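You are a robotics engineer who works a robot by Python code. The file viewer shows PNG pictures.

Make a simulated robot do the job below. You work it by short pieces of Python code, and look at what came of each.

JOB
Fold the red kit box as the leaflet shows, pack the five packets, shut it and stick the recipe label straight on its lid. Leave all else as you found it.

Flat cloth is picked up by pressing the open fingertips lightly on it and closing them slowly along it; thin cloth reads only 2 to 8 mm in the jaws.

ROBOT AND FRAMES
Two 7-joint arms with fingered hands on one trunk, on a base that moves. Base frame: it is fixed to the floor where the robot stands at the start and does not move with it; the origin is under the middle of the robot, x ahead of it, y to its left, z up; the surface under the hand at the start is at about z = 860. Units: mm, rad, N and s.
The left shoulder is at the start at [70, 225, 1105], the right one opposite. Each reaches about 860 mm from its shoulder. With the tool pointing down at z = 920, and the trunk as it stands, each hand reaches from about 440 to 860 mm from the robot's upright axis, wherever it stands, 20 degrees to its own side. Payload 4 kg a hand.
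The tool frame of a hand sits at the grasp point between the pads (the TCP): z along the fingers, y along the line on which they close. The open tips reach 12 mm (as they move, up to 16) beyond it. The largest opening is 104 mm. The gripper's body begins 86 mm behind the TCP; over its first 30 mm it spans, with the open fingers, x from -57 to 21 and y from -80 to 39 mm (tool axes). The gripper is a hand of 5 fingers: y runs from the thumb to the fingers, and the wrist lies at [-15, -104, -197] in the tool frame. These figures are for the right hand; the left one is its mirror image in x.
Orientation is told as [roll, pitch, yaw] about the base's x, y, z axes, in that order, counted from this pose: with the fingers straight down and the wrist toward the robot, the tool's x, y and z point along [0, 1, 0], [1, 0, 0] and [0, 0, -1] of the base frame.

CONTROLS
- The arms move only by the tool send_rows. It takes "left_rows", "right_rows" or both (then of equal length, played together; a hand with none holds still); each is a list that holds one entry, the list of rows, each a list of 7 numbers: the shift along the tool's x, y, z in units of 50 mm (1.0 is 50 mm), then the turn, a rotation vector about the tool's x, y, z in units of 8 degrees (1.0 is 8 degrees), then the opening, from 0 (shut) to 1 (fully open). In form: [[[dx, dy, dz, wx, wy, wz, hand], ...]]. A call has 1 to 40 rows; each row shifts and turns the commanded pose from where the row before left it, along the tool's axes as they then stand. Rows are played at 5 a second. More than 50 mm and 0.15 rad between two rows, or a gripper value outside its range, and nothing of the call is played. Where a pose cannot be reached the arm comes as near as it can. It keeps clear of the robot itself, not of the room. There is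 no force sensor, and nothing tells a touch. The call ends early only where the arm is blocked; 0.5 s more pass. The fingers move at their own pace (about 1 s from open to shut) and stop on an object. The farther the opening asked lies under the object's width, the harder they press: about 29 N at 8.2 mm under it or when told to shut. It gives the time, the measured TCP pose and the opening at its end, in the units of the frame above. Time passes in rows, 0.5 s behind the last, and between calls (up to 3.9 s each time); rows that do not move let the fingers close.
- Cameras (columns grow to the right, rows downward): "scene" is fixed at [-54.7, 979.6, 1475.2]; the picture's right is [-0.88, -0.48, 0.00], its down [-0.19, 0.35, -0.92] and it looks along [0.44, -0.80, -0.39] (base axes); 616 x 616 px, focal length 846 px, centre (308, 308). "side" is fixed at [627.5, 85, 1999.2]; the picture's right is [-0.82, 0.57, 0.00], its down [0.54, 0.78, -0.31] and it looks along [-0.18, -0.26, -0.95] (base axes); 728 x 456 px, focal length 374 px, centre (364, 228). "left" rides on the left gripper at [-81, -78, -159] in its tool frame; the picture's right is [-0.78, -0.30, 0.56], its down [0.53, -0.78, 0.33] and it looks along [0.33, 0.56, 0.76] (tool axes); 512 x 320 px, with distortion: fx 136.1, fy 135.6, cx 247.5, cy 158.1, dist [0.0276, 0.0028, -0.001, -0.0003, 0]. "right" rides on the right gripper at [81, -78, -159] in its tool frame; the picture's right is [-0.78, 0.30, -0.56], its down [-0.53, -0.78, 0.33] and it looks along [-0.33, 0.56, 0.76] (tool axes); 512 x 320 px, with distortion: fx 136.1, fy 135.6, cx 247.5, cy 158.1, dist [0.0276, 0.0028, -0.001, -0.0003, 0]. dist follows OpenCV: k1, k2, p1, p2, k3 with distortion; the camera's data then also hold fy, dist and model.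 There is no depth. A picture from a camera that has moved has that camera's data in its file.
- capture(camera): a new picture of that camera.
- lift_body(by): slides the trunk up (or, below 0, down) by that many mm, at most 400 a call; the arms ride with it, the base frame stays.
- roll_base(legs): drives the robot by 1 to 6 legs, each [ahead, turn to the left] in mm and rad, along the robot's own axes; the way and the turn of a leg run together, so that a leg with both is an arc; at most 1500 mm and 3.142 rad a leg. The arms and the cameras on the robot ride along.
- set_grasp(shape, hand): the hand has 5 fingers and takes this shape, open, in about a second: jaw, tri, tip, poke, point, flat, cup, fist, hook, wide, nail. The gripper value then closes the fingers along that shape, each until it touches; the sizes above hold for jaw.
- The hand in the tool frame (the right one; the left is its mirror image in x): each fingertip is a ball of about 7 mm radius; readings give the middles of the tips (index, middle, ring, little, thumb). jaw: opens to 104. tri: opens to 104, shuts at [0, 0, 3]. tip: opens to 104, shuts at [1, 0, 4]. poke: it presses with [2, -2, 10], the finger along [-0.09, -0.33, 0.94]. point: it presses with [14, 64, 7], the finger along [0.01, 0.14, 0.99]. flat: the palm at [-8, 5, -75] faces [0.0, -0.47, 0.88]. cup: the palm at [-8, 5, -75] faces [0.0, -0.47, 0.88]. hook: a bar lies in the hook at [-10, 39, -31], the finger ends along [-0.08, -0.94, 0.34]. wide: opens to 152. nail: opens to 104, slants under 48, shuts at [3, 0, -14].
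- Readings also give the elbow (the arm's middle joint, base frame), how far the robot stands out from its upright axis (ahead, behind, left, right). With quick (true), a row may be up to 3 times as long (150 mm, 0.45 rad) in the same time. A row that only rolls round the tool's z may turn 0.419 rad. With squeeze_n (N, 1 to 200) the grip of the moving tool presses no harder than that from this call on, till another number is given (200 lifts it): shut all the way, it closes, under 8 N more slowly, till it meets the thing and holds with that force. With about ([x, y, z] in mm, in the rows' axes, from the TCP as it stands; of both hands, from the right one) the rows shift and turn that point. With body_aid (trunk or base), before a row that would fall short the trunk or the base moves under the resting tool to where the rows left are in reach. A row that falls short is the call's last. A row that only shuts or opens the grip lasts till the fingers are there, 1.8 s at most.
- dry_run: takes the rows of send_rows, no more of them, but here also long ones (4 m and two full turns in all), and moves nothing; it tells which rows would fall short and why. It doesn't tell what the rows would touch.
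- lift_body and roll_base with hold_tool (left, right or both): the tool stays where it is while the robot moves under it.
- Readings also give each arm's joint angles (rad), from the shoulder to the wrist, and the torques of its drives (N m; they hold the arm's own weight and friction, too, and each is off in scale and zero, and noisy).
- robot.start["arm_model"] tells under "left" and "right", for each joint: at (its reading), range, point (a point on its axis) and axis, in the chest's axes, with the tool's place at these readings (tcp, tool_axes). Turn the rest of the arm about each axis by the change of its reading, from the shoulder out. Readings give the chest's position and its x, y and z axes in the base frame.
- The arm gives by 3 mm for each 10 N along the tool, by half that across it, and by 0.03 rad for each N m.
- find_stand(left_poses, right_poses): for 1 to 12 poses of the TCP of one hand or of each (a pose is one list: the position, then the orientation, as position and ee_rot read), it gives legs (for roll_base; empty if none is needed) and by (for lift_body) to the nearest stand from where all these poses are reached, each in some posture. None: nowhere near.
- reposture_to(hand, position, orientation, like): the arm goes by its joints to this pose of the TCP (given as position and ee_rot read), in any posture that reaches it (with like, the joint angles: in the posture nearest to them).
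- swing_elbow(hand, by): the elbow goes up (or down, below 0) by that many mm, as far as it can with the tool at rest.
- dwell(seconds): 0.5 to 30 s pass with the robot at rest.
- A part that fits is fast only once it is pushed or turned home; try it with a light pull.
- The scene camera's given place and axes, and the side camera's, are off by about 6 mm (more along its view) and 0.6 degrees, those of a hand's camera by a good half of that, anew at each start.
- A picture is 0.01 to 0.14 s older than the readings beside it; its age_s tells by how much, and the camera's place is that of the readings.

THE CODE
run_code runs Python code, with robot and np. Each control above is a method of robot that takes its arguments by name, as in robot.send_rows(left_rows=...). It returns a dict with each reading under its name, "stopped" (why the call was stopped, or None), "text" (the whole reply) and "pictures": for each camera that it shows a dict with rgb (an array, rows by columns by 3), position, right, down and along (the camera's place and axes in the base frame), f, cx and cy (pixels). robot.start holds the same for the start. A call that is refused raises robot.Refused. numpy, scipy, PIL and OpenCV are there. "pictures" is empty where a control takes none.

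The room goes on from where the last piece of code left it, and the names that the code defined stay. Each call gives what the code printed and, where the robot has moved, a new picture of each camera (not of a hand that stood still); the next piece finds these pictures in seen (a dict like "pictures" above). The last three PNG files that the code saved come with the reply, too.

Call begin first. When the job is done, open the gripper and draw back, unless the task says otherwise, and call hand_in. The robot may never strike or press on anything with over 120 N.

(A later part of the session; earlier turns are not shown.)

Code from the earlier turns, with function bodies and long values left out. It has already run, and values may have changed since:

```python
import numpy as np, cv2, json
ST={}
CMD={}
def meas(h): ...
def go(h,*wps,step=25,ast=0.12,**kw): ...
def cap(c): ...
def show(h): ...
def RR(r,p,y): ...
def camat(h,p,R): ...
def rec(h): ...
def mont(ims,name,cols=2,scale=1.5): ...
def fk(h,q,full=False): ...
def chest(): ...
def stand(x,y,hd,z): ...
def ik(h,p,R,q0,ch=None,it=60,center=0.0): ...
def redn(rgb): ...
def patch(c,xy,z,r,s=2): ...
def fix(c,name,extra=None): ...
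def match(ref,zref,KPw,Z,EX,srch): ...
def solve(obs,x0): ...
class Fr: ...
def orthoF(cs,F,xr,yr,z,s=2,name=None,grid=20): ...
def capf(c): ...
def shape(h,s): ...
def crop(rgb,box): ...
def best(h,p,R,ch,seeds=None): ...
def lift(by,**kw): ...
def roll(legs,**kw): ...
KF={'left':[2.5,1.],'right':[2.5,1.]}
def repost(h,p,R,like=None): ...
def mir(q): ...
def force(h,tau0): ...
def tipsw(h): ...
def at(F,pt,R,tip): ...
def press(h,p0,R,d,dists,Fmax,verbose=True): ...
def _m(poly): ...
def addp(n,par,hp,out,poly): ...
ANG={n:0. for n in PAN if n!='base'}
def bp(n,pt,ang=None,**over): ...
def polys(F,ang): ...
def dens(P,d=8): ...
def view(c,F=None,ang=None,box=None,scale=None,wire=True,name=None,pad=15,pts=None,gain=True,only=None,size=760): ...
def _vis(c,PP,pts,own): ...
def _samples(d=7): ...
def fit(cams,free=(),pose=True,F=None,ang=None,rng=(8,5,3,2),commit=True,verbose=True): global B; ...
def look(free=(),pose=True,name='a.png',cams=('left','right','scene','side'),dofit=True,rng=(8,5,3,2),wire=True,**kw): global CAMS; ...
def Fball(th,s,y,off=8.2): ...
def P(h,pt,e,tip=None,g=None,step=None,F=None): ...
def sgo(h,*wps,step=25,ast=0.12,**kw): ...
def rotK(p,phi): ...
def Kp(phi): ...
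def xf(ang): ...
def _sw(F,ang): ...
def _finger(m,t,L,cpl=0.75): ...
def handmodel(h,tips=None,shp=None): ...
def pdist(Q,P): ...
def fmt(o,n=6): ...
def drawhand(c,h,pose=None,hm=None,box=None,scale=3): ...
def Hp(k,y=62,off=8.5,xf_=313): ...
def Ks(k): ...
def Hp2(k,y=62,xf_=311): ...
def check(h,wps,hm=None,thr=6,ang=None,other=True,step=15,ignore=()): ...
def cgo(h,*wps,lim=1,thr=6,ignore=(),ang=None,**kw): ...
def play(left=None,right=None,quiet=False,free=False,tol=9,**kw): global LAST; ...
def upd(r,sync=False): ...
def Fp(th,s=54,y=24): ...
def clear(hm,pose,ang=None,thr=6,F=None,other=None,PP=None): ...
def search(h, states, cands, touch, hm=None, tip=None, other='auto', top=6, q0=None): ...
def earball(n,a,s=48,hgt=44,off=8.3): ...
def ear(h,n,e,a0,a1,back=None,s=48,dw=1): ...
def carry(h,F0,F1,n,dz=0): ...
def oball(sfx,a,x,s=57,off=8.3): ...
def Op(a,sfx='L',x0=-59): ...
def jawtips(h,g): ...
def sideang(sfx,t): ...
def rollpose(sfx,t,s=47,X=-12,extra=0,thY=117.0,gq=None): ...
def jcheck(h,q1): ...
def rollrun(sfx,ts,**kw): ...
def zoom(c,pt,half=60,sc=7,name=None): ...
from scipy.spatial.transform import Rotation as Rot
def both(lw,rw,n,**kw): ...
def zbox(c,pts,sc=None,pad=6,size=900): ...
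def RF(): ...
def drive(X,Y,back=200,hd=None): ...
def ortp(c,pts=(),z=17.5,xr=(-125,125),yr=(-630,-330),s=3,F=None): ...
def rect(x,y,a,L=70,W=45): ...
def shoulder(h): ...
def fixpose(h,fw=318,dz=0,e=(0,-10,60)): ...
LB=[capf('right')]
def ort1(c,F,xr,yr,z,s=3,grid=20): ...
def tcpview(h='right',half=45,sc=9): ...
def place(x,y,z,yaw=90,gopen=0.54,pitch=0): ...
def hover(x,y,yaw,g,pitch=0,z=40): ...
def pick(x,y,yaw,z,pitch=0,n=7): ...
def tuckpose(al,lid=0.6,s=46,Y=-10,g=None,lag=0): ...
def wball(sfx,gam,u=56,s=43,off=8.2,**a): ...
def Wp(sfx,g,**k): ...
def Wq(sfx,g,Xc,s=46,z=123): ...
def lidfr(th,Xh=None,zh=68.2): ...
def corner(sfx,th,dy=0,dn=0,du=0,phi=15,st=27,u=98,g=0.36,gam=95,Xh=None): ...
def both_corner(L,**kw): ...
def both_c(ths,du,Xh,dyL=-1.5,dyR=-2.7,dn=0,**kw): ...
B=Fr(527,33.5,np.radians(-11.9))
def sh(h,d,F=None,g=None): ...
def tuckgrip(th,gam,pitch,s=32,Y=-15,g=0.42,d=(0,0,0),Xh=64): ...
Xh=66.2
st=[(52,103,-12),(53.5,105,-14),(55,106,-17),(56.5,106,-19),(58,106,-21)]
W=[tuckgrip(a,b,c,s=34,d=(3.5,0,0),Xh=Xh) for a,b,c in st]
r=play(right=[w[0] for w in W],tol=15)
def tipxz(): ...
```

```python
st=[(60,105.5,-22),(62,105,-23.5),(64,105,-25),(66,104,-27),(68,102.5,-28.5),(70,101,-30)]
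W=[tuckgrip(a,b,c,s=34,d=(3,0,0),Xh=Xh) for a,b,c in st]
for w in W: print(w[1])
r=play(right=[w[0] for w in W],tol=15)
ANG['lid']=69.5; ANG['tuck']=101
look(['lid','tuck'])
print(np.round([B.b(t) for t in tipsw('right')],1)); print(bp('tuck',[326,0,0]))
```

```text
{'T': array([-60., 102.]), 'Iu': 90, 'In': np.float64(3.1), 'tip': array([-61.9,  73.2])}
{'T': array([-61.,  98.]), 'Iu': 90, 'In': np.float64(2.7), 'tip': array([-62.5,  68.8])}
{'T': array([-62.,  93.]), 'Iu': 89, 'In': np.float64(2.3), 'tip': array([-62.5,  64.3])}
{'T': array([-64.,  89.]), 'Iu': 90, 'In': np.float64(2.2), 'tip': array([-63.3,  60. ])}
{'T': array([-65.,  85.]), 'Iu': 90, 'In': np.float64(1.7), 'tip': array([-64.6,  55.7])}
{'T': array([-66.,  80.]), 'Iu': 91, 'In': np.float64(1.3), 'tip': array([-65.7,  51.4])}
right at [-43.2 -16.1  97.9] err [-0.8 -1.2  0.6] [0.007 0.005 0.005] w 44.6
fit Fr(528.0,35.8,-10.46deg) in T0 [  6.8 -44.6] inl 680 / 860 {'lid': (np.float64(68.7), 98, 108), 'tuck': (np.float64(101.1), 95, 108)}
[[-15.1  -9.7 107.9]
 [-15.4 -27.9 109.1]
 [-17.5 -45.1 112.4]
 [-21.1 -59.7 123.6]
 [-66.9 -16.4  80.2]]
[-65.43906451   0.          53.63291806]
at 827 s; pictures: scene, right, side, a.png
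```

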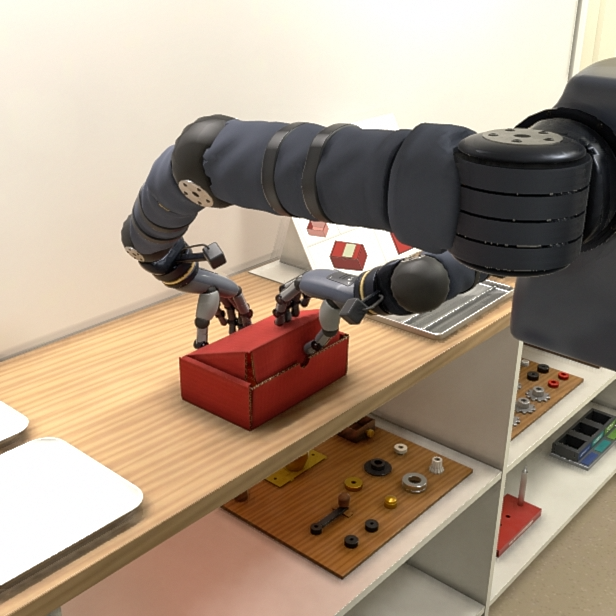

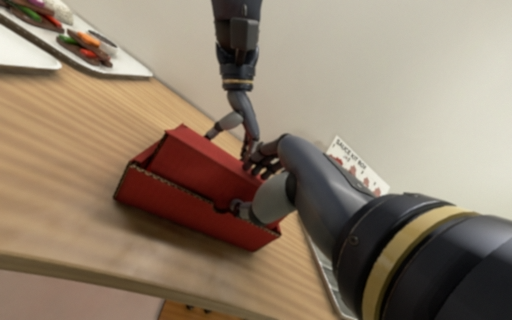

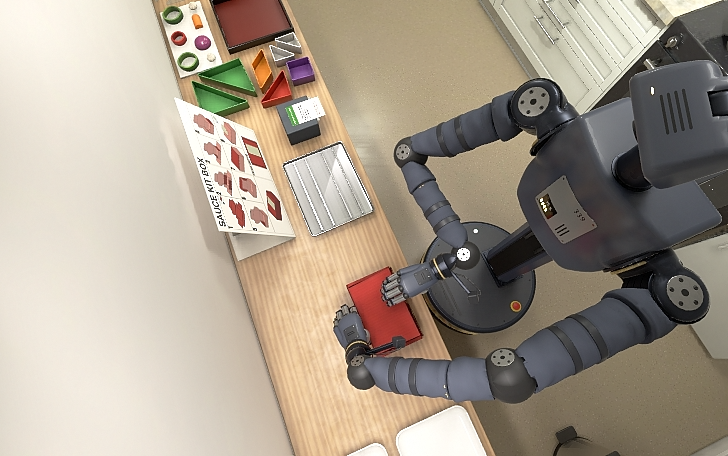

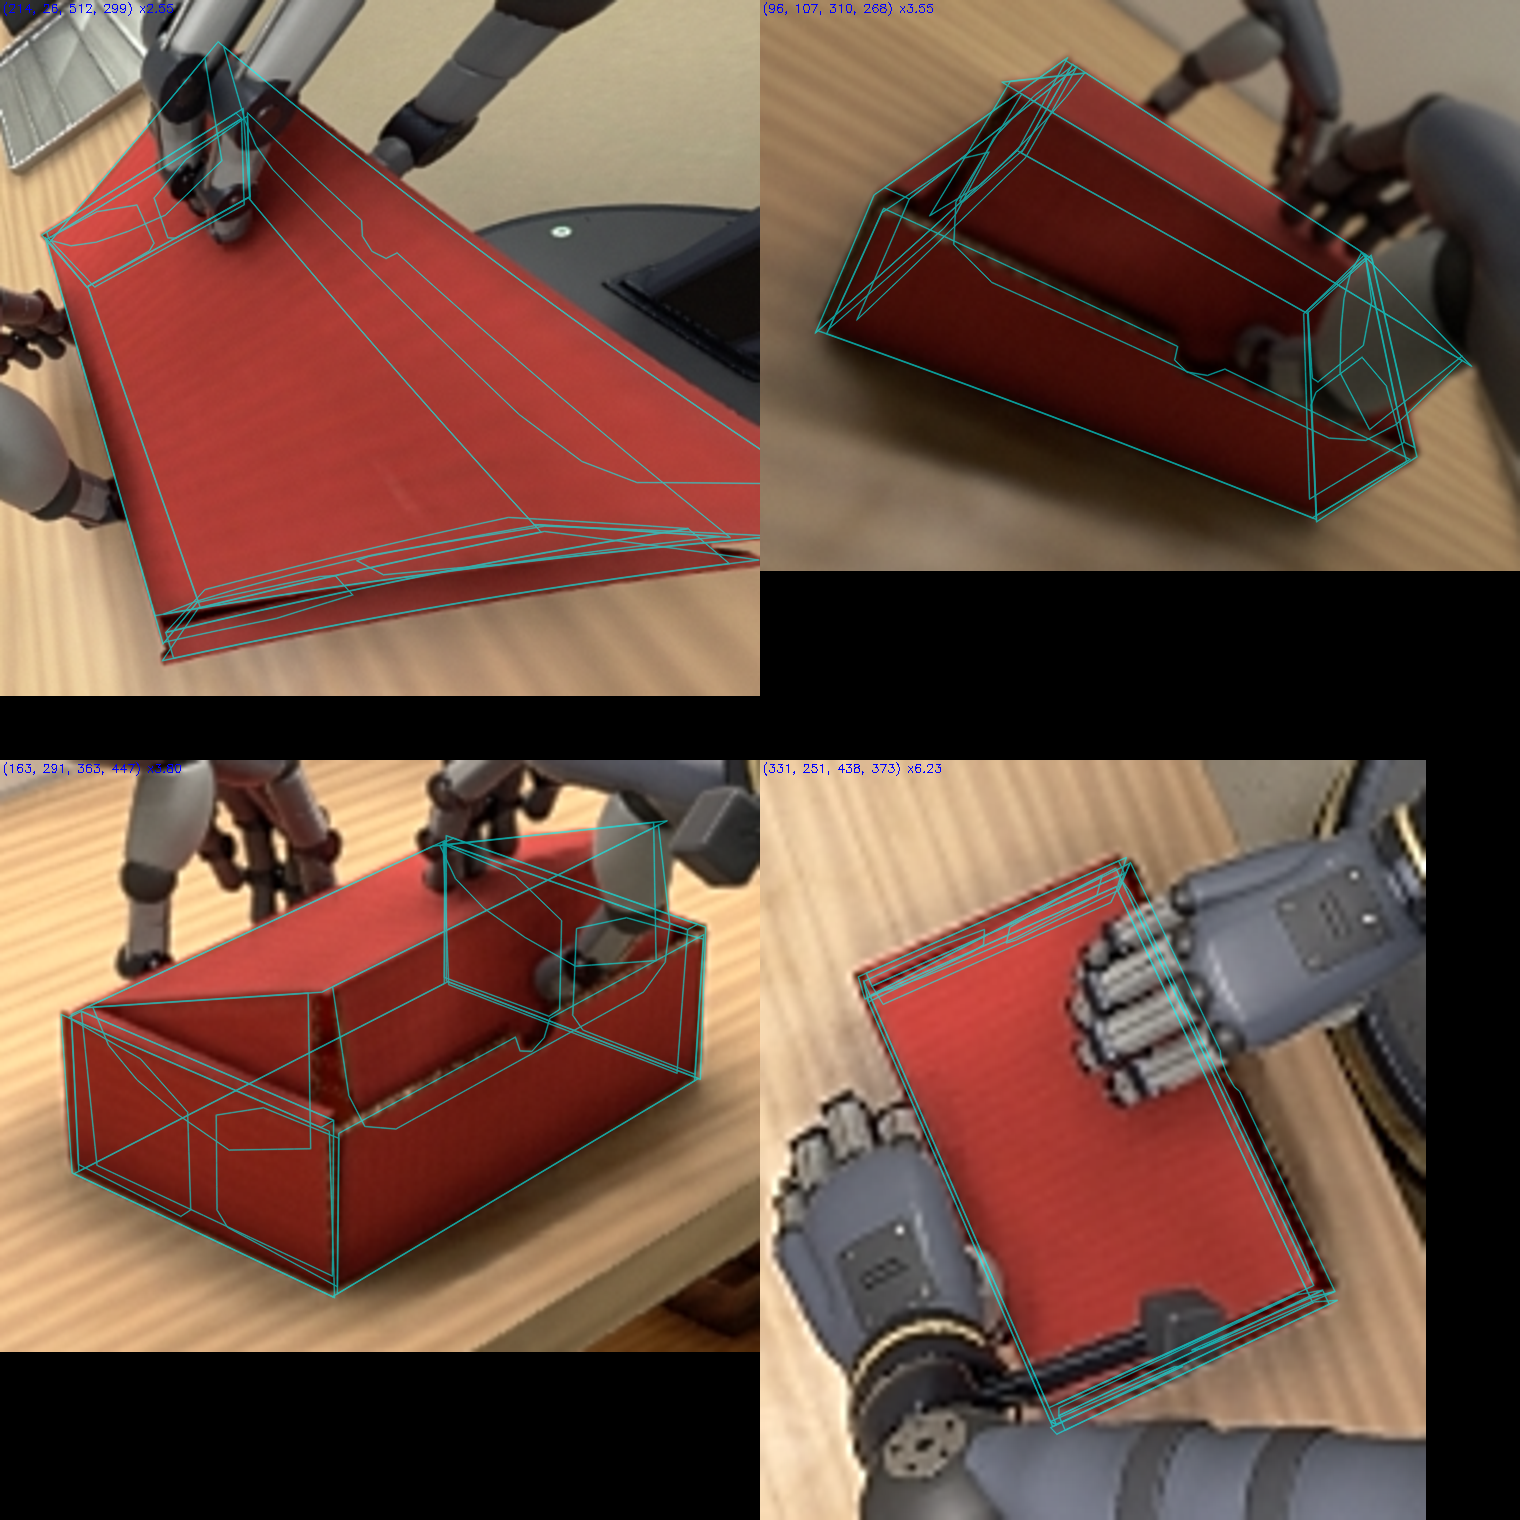

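```python
def lidpress(th,pitch,g,u=91,Y=-9,dn=0,Xh=66.2):
    H,eu,en=lidfr(th,Xh); I=H+u*eu+(8.2+dn)*en+np.array([0,Y,0])
    R=B.r(0,pitch,0); tp=jawtips('right',g); p=B.w(I)-R@tp[0]
    return (p,R,g),np.round(B.b(p+R@tp[4]))
st=[(70.5,-27,0.42),(71,-23,0.42),(71.5,-19,0.42),(72,-15,0.42),(73,-11,0.47),(74,-8,0.52),(76,-6,0.58),(78,-5,0.64),(80,-5,0.7),(82,-5,0.7),(84,-5,0.7),(86,-5,0.7),(88,-5,0.7)]
W=[lidpress(*s) for s in st]
print([w[1][[0,2]].tolist() for w in W]); print(B.b(W[0][0][0])-B.b(CMD['right'][0]))
r=play(right=[w[0] for w in W],tol=15)
ANG['lid']=86.5; ANG['tuck']=90
look(['lid'])
print(np.round([B.b(t) for t in tipsw('right')],1))
```

```text
[[-69.0, 81.0], [-71.0, 84.0], [-72.0, 87.0], [-74.0, 90.0], [-80.0, 92.0], [-86.0, 93.0], [-94.0, 92.0], [-101.0, 89.0], [-108.0, 86.0], [-109.0, 83.0], [-110.0, 79.0], [-110.0, 76.0], [-111.0, 73.0]]
[-2.24457593  0.2574622  -0.53228695]
right at [-66.3 -15.4  80.1] err [ 1.2 -0.4  0.5] [ 0.001 -0.007 -0.001] w 75.0
fit Fr(525.0,35.0,-9.78deg) in T0 [  3.9 -45.9] inl 716 / 907 {'lid': (np.float64(87.6), 87, 101)}
[[ -18.8   -7.4   80.5]
 [ -18.9  -25.1   80.6]
 [ -20.5  -41.4   84.9]
 [ -21.4  -56.4   97.3]
 [-108.8  -13.2   72.9]]
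at 830 s; pictures: scene, right, side, a.png
```

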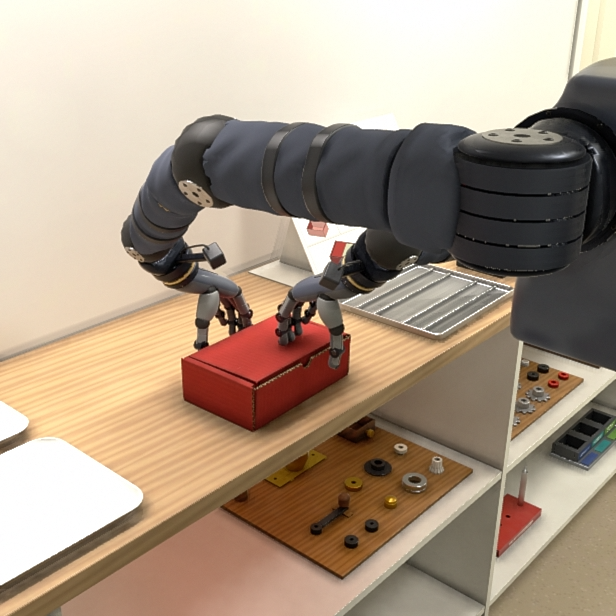

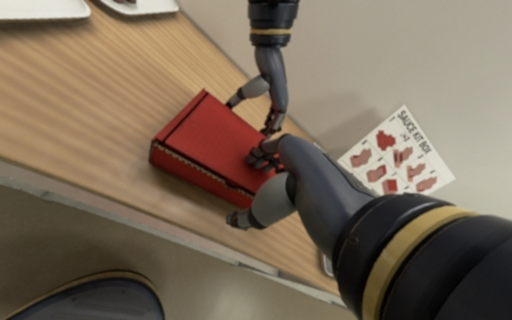

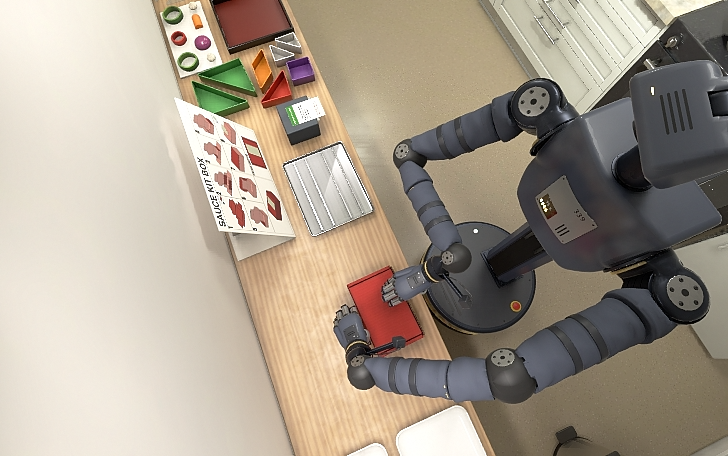

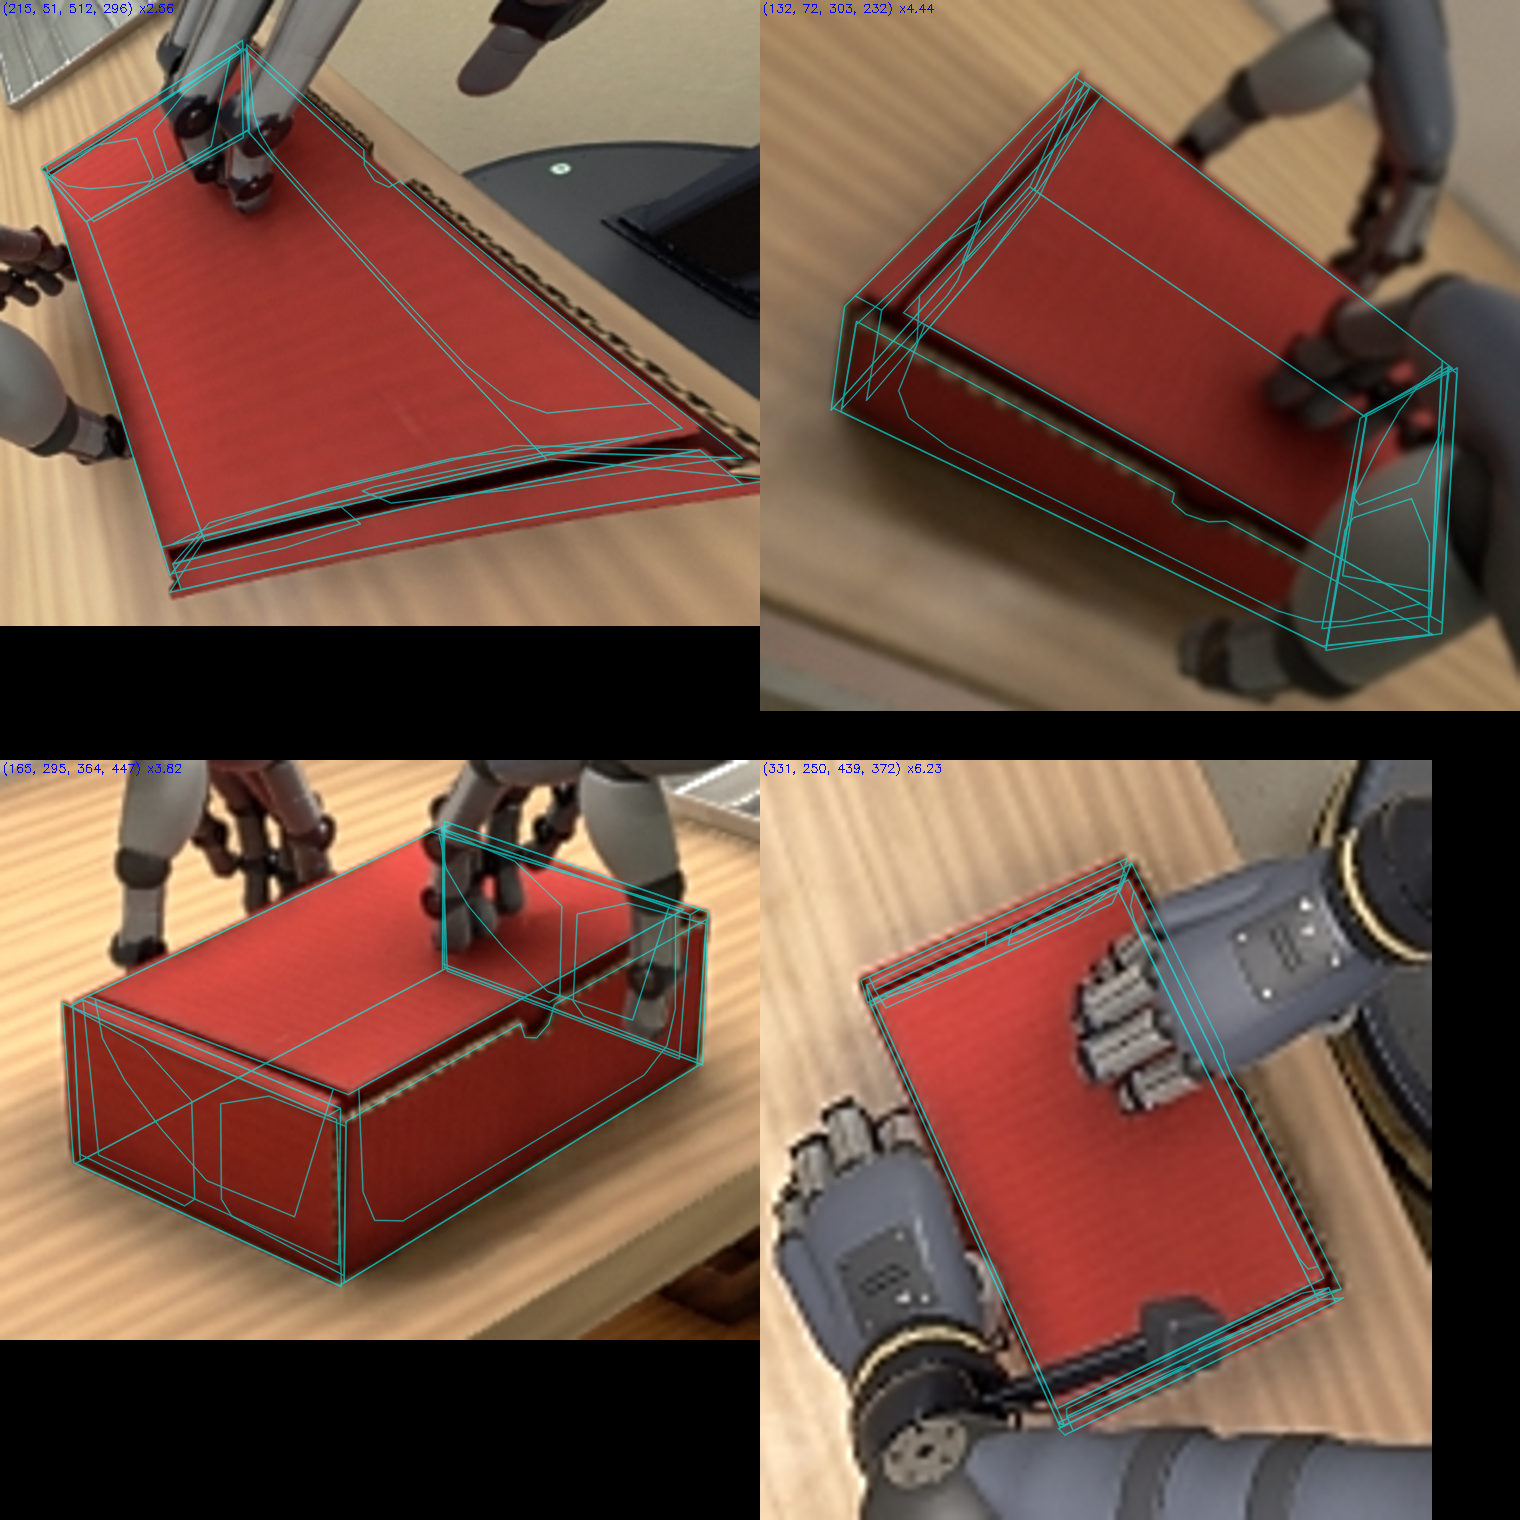

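```python
p0,R0=CMD['right']
W=[(p0+np.array([0,0,-d]),R0,0.7) for d in (2,4,6,7.5,8.5,8.5,8.5,8.5)]
r=play(right=W,tol=15)
ANG['lid']=91
look(['lid'],name='b.png')
print(np.round([B.b(t) for t in tipsw('right')],1))
W=[(p0+np.array([0,0,-d]),R0,0.7) for d in (6,3,0,-4,-10,-18,-28)]
r=play(right=W,tol=15)
ANG['lid']=88
look(['lid'])
```

```text
right err at stop [ 1.5 -1.9  2.8] [-0.008 -0.099 -0.184] [0.866, 0.342, -1.4, 1.976, 0.18, -1.641, 1.408]
Traceback (most recent call last):
  File "code159", line 3, in <module>
    r=play(right=W,tol=15)
RuntimeError: move ended short
at 832 s; pictures: scene, right, side
```

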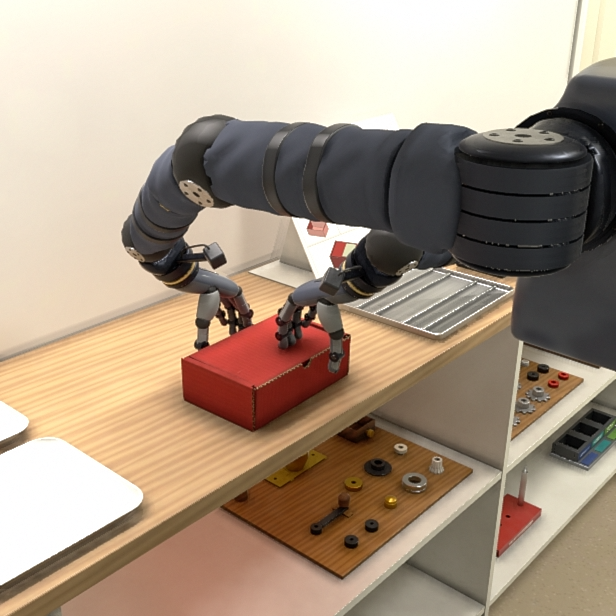

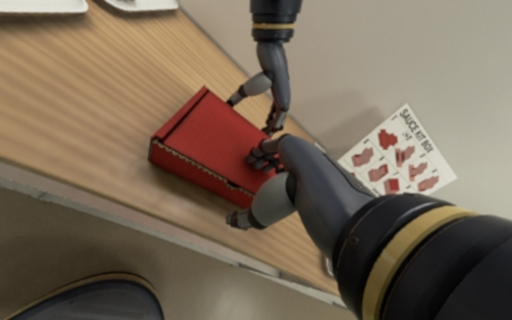

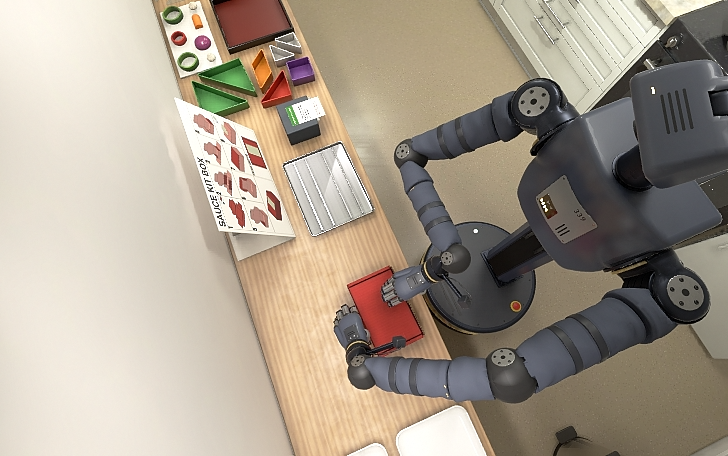

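```python
print(ST.get('stopped') if isinstance(ST,dict) else None); 
try: print(ST['text'][:600])
except Exception as e: print(e)
print(np.round([B.b(t) for t in tipsw('right')],1), B.b(CMD['right'][0]), B.b(meas('right')[0]))
ANG['lid']=91
look(['lid'],wire=False)
```

```text
None
'text'
[[ -18.1  -16.9   78.4]
 [ -23.1  -33.3   78.9]
 [ -26.4  -50.    82.1]
 [ -31.1  -64.6   94.2]
 [-106.5   -6.2   62.7]] [-62.90761307 -14.47129475  73.9       ] [-62.90761307 -14.47129475  73.9       ]
fit Fr(524.3,36.1,-9.58deg) in T0 [  3.1 -44.9] inl 698 / 881 {'lid': (np.float64(90.8), 71, 101)}
at 832 s; pictures: a.png
```

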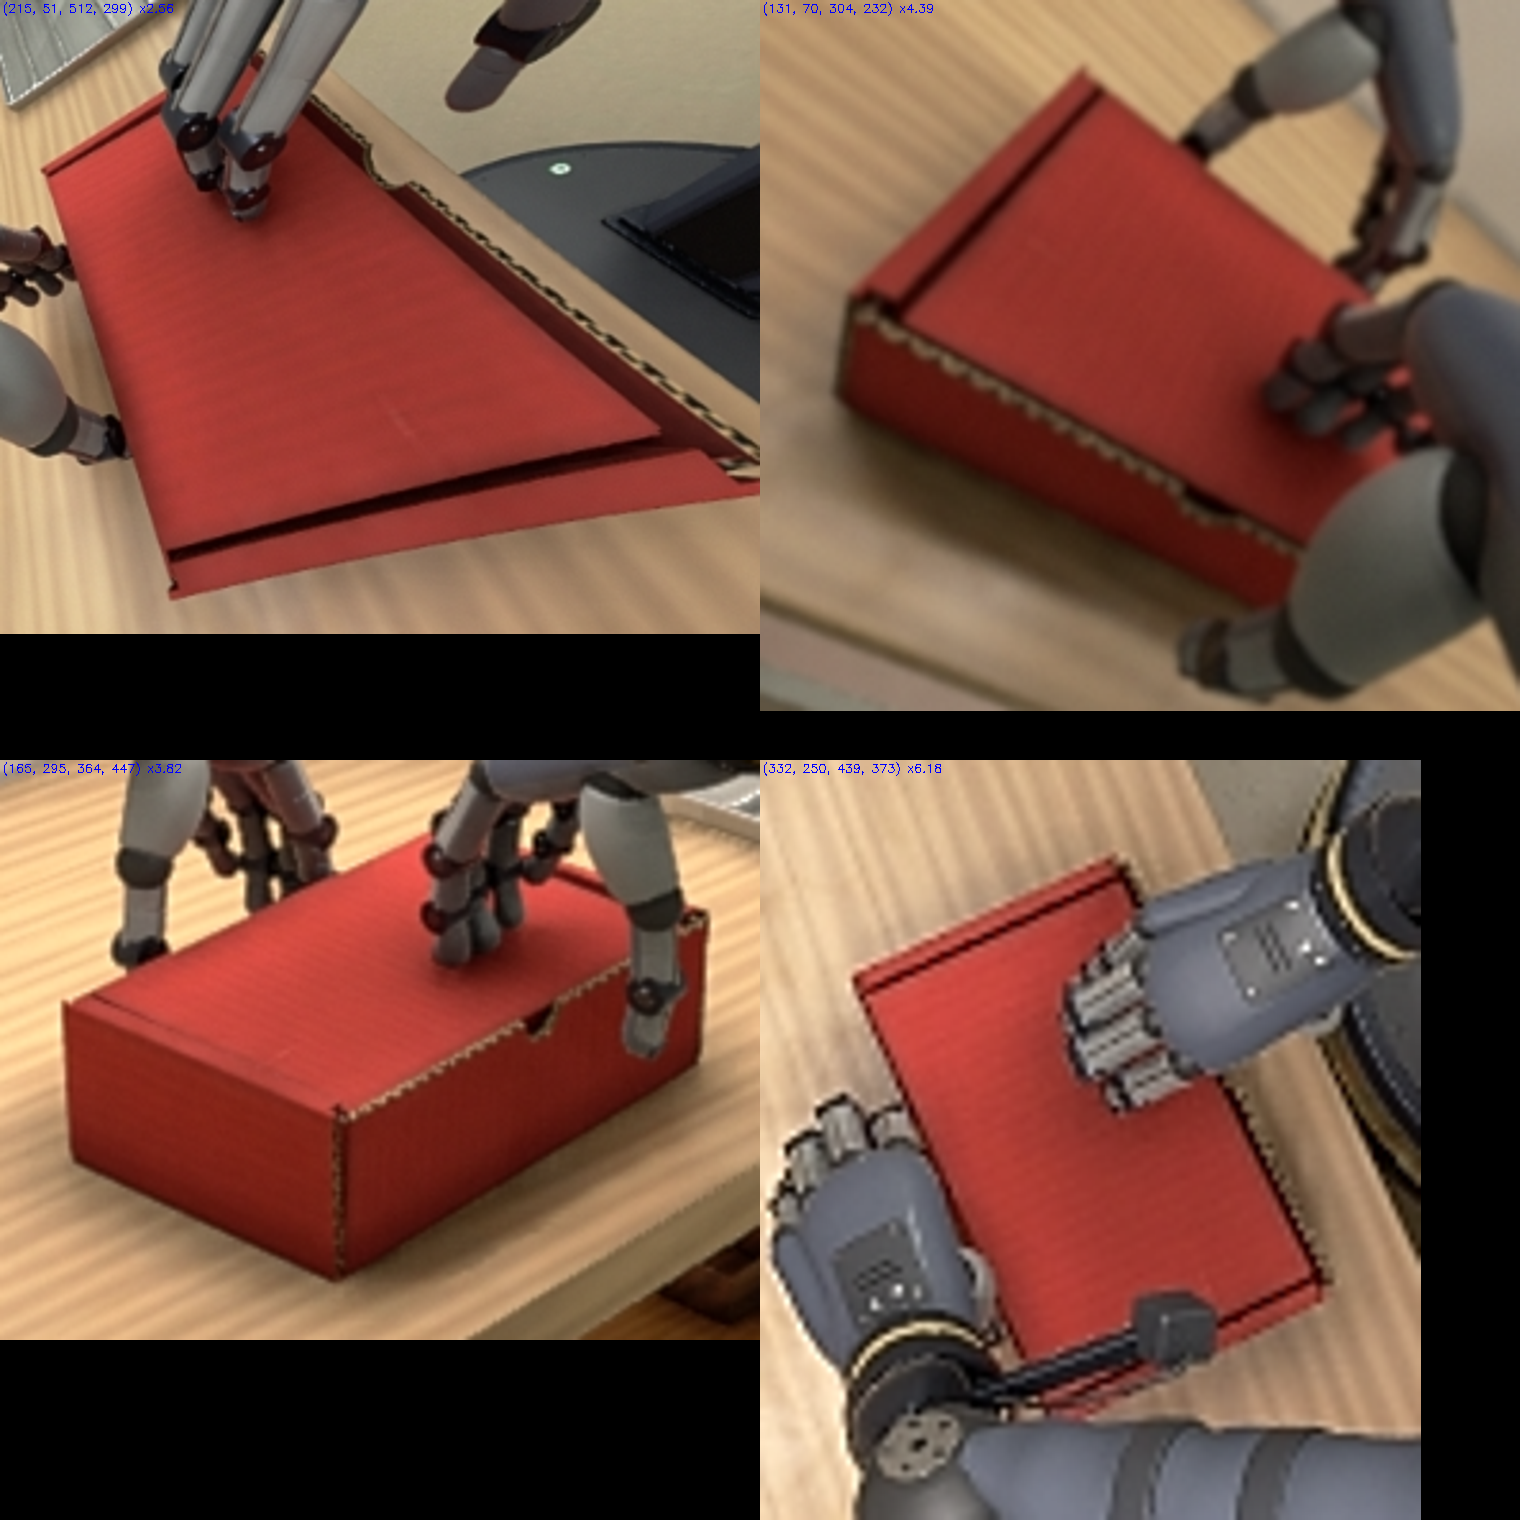

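```python
print(type(ST), list(ST.keys()) if hasattr(ST,'keys') else '')
print(ST['right'] if 'right' in ST else {k:v for k,v in ST.items() if 'right' in k})
print(np.degrees(Rot.from_matrix(CMD['right'][1]@R0.T).as_rotvec()), np.degrees(Rot.from_matrix(meas('right')[1]@R0.T).as_rotvec()))
print(KF)
```

```text
<class 'dict'> ['stopped', 't', 'left_position', 'left_ee_rot', 'left_gripper_width', 'left_shape', 'left_fingertips', 'left_joint angles', 'left_joint torques', 'left_elbow', 'right_position', 'right_ee_rot', 'right_gripper_width', 'right_shape', 'right_fingertips', 'right_joint angles', 'right_joint torques', 'right_elbow', 'trunk travel left (down, up)', 'robot x, y, heading', 'stands out', 'chest position', 'chest axes', 'arm_model', "left joints allow a turn about the tool's z of", "right joints allow a turn about the tool's z of", 'taken', 'right hand out of reach, approached as far as the arm can', 'left hand out of reach, approached as far as the arm can']
{'right_position': [460.5, 31.4, 933.9], 'right_ee_rot': [0.001, -0.099, -0.184], 'right_gripper_width': 73.9, 'right_shape': 'jaw', 'right_fingertips': [[6.4, 44.5, 3.8], [-10.7, 42.9, 2.7], [-27.6, 43.6, -0.7], [-42.6, 44.1, -13.2], [-0.5, -45.7, 2.9]], 'right_joint angles': [0.866, 0.342, -1.4, 1.976, 0.18, -1.641, 1.408], 'right_joint torques': [8.53, 0.61, 3.55, 1.81, 0.56, -0.22, -0.12], 'right_elbow': [242.5, -253.3, 1081.6], "right joints allow a turn about the tool's z of": [0.524, -4.363], 'right hand out of reach, approached as far as the arm can': 'row 1'}
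[ -0.46476177  -5.66152664 -10.53096476] [ -0.46476177  -5.66152664 -10.53096476]
{'left': [np.float64(0.48599592605731956), 1.0], 'right': [3.0, 1.0]}
at 832 s; pictures: none, as the robot has not moved
```

```python
Rpress=R0.copy(); ppress=p0.copy()
R0=np.array([[0,1,0],[1,0,0],[0,0,-1.]])
import types, dis
def gnames(co):
    s=set(i.argval for i in dis.get_instructions(co) if i.opname=='LOAD_GLOBAL')
    for c in co.co_consts:
        if isinstance(c,types.CodeType): s|=gnames(c)
    return s
G=globals(); used={}
for n,f in list(G.items()):
    if isinstance(f,types.FunctionType) and f.__globals__ is G:
        for g_ in gnames(f.__code__):
            if g_ in G and not isinstance(G[g_],(types.FunctionType,types.ModuleType,type)): used.setdefault(g_,[]).append(n)
print({k:v[:4] for k,v in used.items()})
print(np.degrees(Rot.from_matrix(meas('right')[1]@Rpress.T).as_rotvec()))
CMD['right']=(ppress+np.array([0,0,-8.5]),Rpress)
print(np.round([B.b(t) for t in tipsw('right')],1))
```

```text
{'R0': ['rpy2R', 'R2rpy'], 'QLOG': ['upd'], 'ST': ['upd', 'meas', 'play', 'show'], 'CMD': ['err', 'play', 'path', 'grip'], 'GR': ['play', 'dry', 'shape', '_play'], 'KF': ['play', 'repost', 'drive'], 'robot': ['play', 'dry', 'cap', 'shape'], 'KNOWN': ['play'], 'B': ['play', 'P', 'press', 'f'], 'D': ['RR'], 'S': ['camat'], 'CT': ['camat'], 'VIEWS': ['rec'], 'AM': ['fk', 'ik'], 'tipP': ['P'], 'CAL': ['fix', 'solve'], 'KP': ['match', 'solve'], 'handmask': ['match', 'orthoF'], 'ALL': ['match', 'solve'], 'names': ['solve'], 'SEEDS': ['best'], 'T0': ['roll', 'fit', 'clear', 'drive'], 'PAN': ['addp', 'polys', '_samples', '_sw'], 'ZM': ['addp', 'xf', 'bp', 'rotK'], 'ANG': ['f', 'bp', 'view', 'fit'], 'SMn': ['_sw', 'fit'], 'SMt': ['_sw'], 'SMp': ['_sw'], 'SMh': ['fit'], 'CAMS': ['look'],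 'FL': ['handmodel'], 'MCP': ['handmodel'], 'OBS': ['clear'], 'tipH': ['Hp', 'Hp2'], 'TY': ['drive'], 'PKT': ['hover'], 'eW': ['Wp', 'Wq']}
[-0.06645572 -0.67141745 -0.07361984]
[[ -17.4   -9.6   74.5]
 [ -19.4  -26.7   75.4]
 [ -19.3  -43.6   78.9]
 [ -20.3  -58.6   91.4]
 [-107.3  -15.    66.5]]
at 832 s; pictures: none, as the robot has not moved
```

```python
W=[(ppress+np.array([0,0,-d]),Rpress,0.7) for d in (8.5,6,3,0,-4,-10,-18,-28,-45)]
r=play(right=W,tol=15)
ANG['lid']=88
look(['lid'],wire=False)
```

```text
right at [-63.9 -13.9 122.7] err [ 0.  -0.2 -1.9] [ 0.002  0.001 -0.002] w 74.0
fit Fr(524.8,35.6,-9.50deg) in T0 [  3.6 -45.4] inl 754 / 951 {'lid': (np.float64(91.0), 87, 102)}
at 834 s; pictures: scene, right, side, a.png
```

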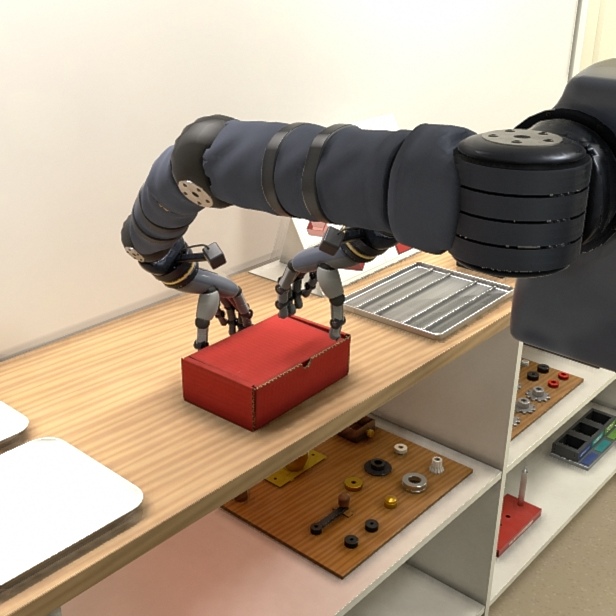

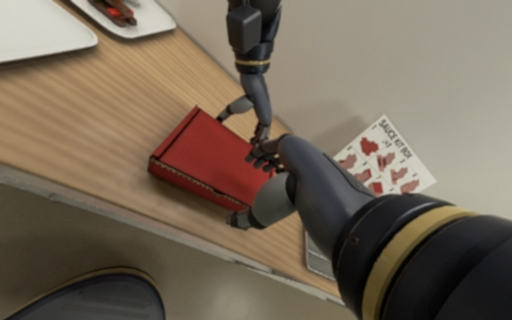

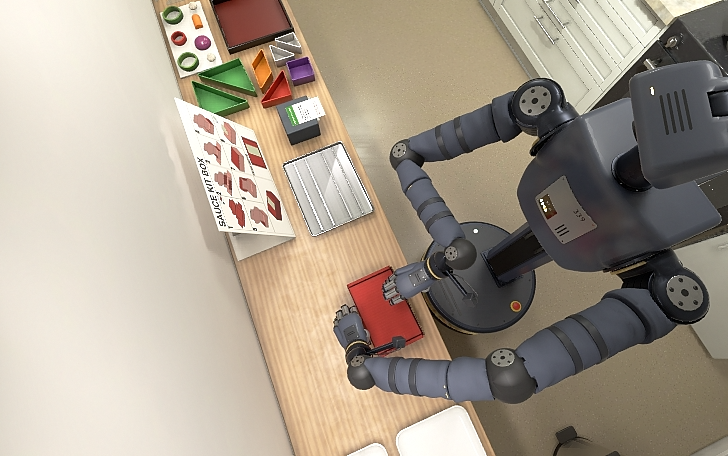

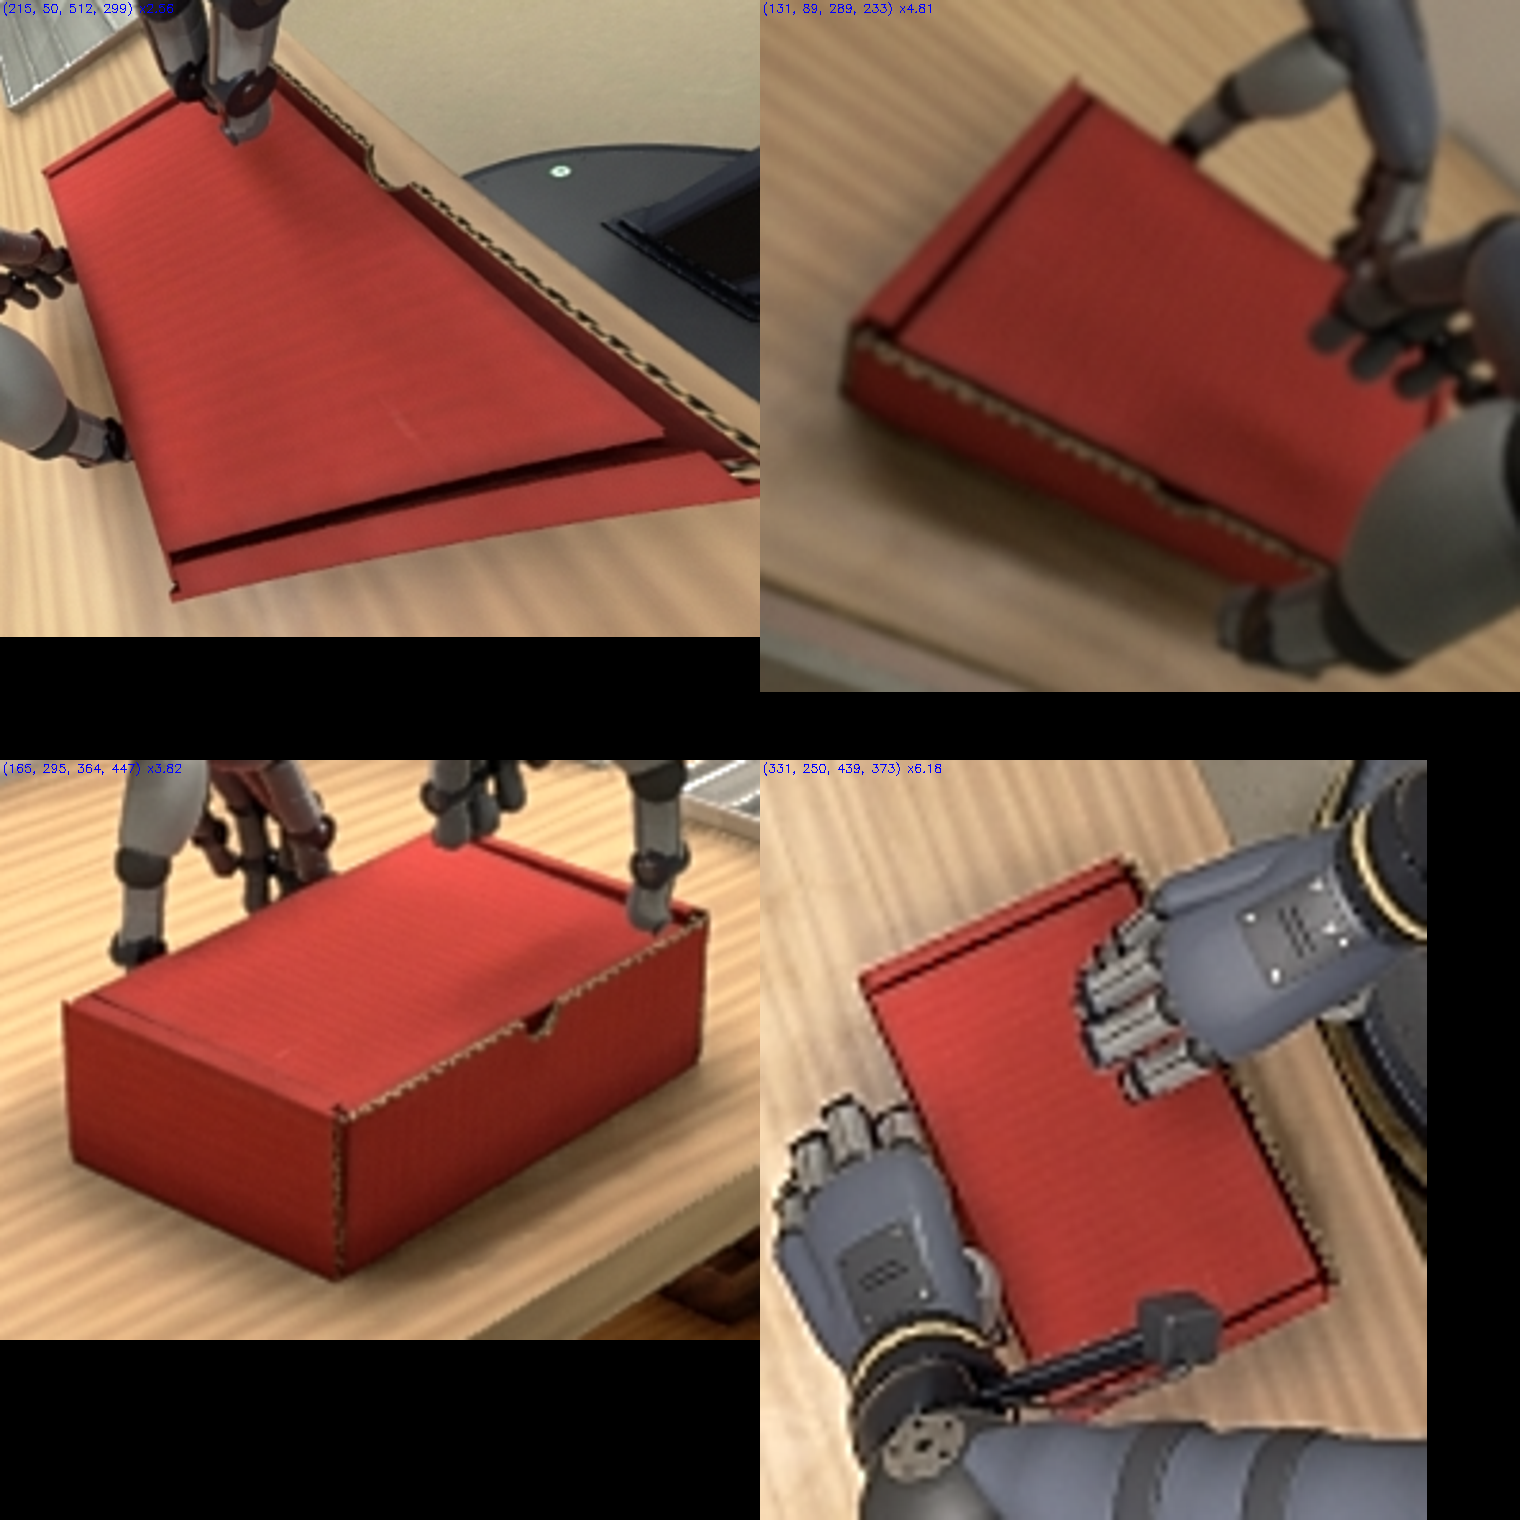

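```python
go('left',sh('left',[22,0,8]),step=8)
cgo('left',sh('left',[0,10,80]),(B.w([60,200,180]),B.r(0,-15,-50),0.6),(B.w([-20,260,190]),B.r(0,-25,-20),0.6),free=True)
show('left')
cgo('right',(B.w([-40,-200,190]),B.r(0,-20,0),0.6),free=True)
show('right')
print(ST['trunk travel left (down, up)'],ST['robot x, y, heading'],ST['stands out'])
c=LB[0]; print({k:(np.round(v,2) if not hasattr(v,'shape') or v.size<10 else v.shape) for k,v in c.items() if k!='model'} if isinstance(c,dict) else c)
from PIL import Image
Image.fromarray(c['rgb']).resize((1536,960),Image.BICUBIC).save('a.png')
```

```text
left at [104.5   6.5  58.4] err [ 0.2 -1.1  2.6] [0.003 0.002 0.001] w 84.9
left clearance: ok
left at [-19.2 260.3 191.6] err [0.8 0.3 1.6] [-0.001  0.002 -0.005] w 61.9
left [548.8, 295.5, 1051.6] [-0.002, -0.435, -0.519] q [0.084, 0.283, 0.33, 2.257, -2.419, 1.368, 2.866] elbow [181.1, 415.8, 969.5]
right clearance: ok
right at [ -36.3 -198.5  187.7] err [ 3.7  1.5 -2.3] [-0.003  0.004  0.002] w 62.8
right [456.2, -154.2, 1047.7] [-0.003, -0.345, -0.163] q [0.927, 0.981, -1.194, 2.358, 0.26, -1.37, 1.29] elbow [125.8, -407.1, 1169.3]
[-779.0, 161.0] [-1.4, 118.8, -0.209] [558.0, 270.0, 401.0, 559.0]
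{'position': array([ 198.23, -558.17, 1173.42]), 'right': array([ 0.72, -0.37,  0.59]), 'down': array([-0.07, -0.88, -0.47]), 'along': array([ 0.7 ,  0.29, -0.66]), 'f': np.float64(136.1), 'cx': np.float64(247.5), 'cy': np.float64(158.1), 'fy': np.float64(135.6), 'dist': array([ 0.03,  0.  , -0.  , -0.  ,  0.  ]), 'age_s': np.float64(0.04), 'rgb': (320, 512, 3)}
at 844 s; pictures: scene, right, left, side, a.png
```

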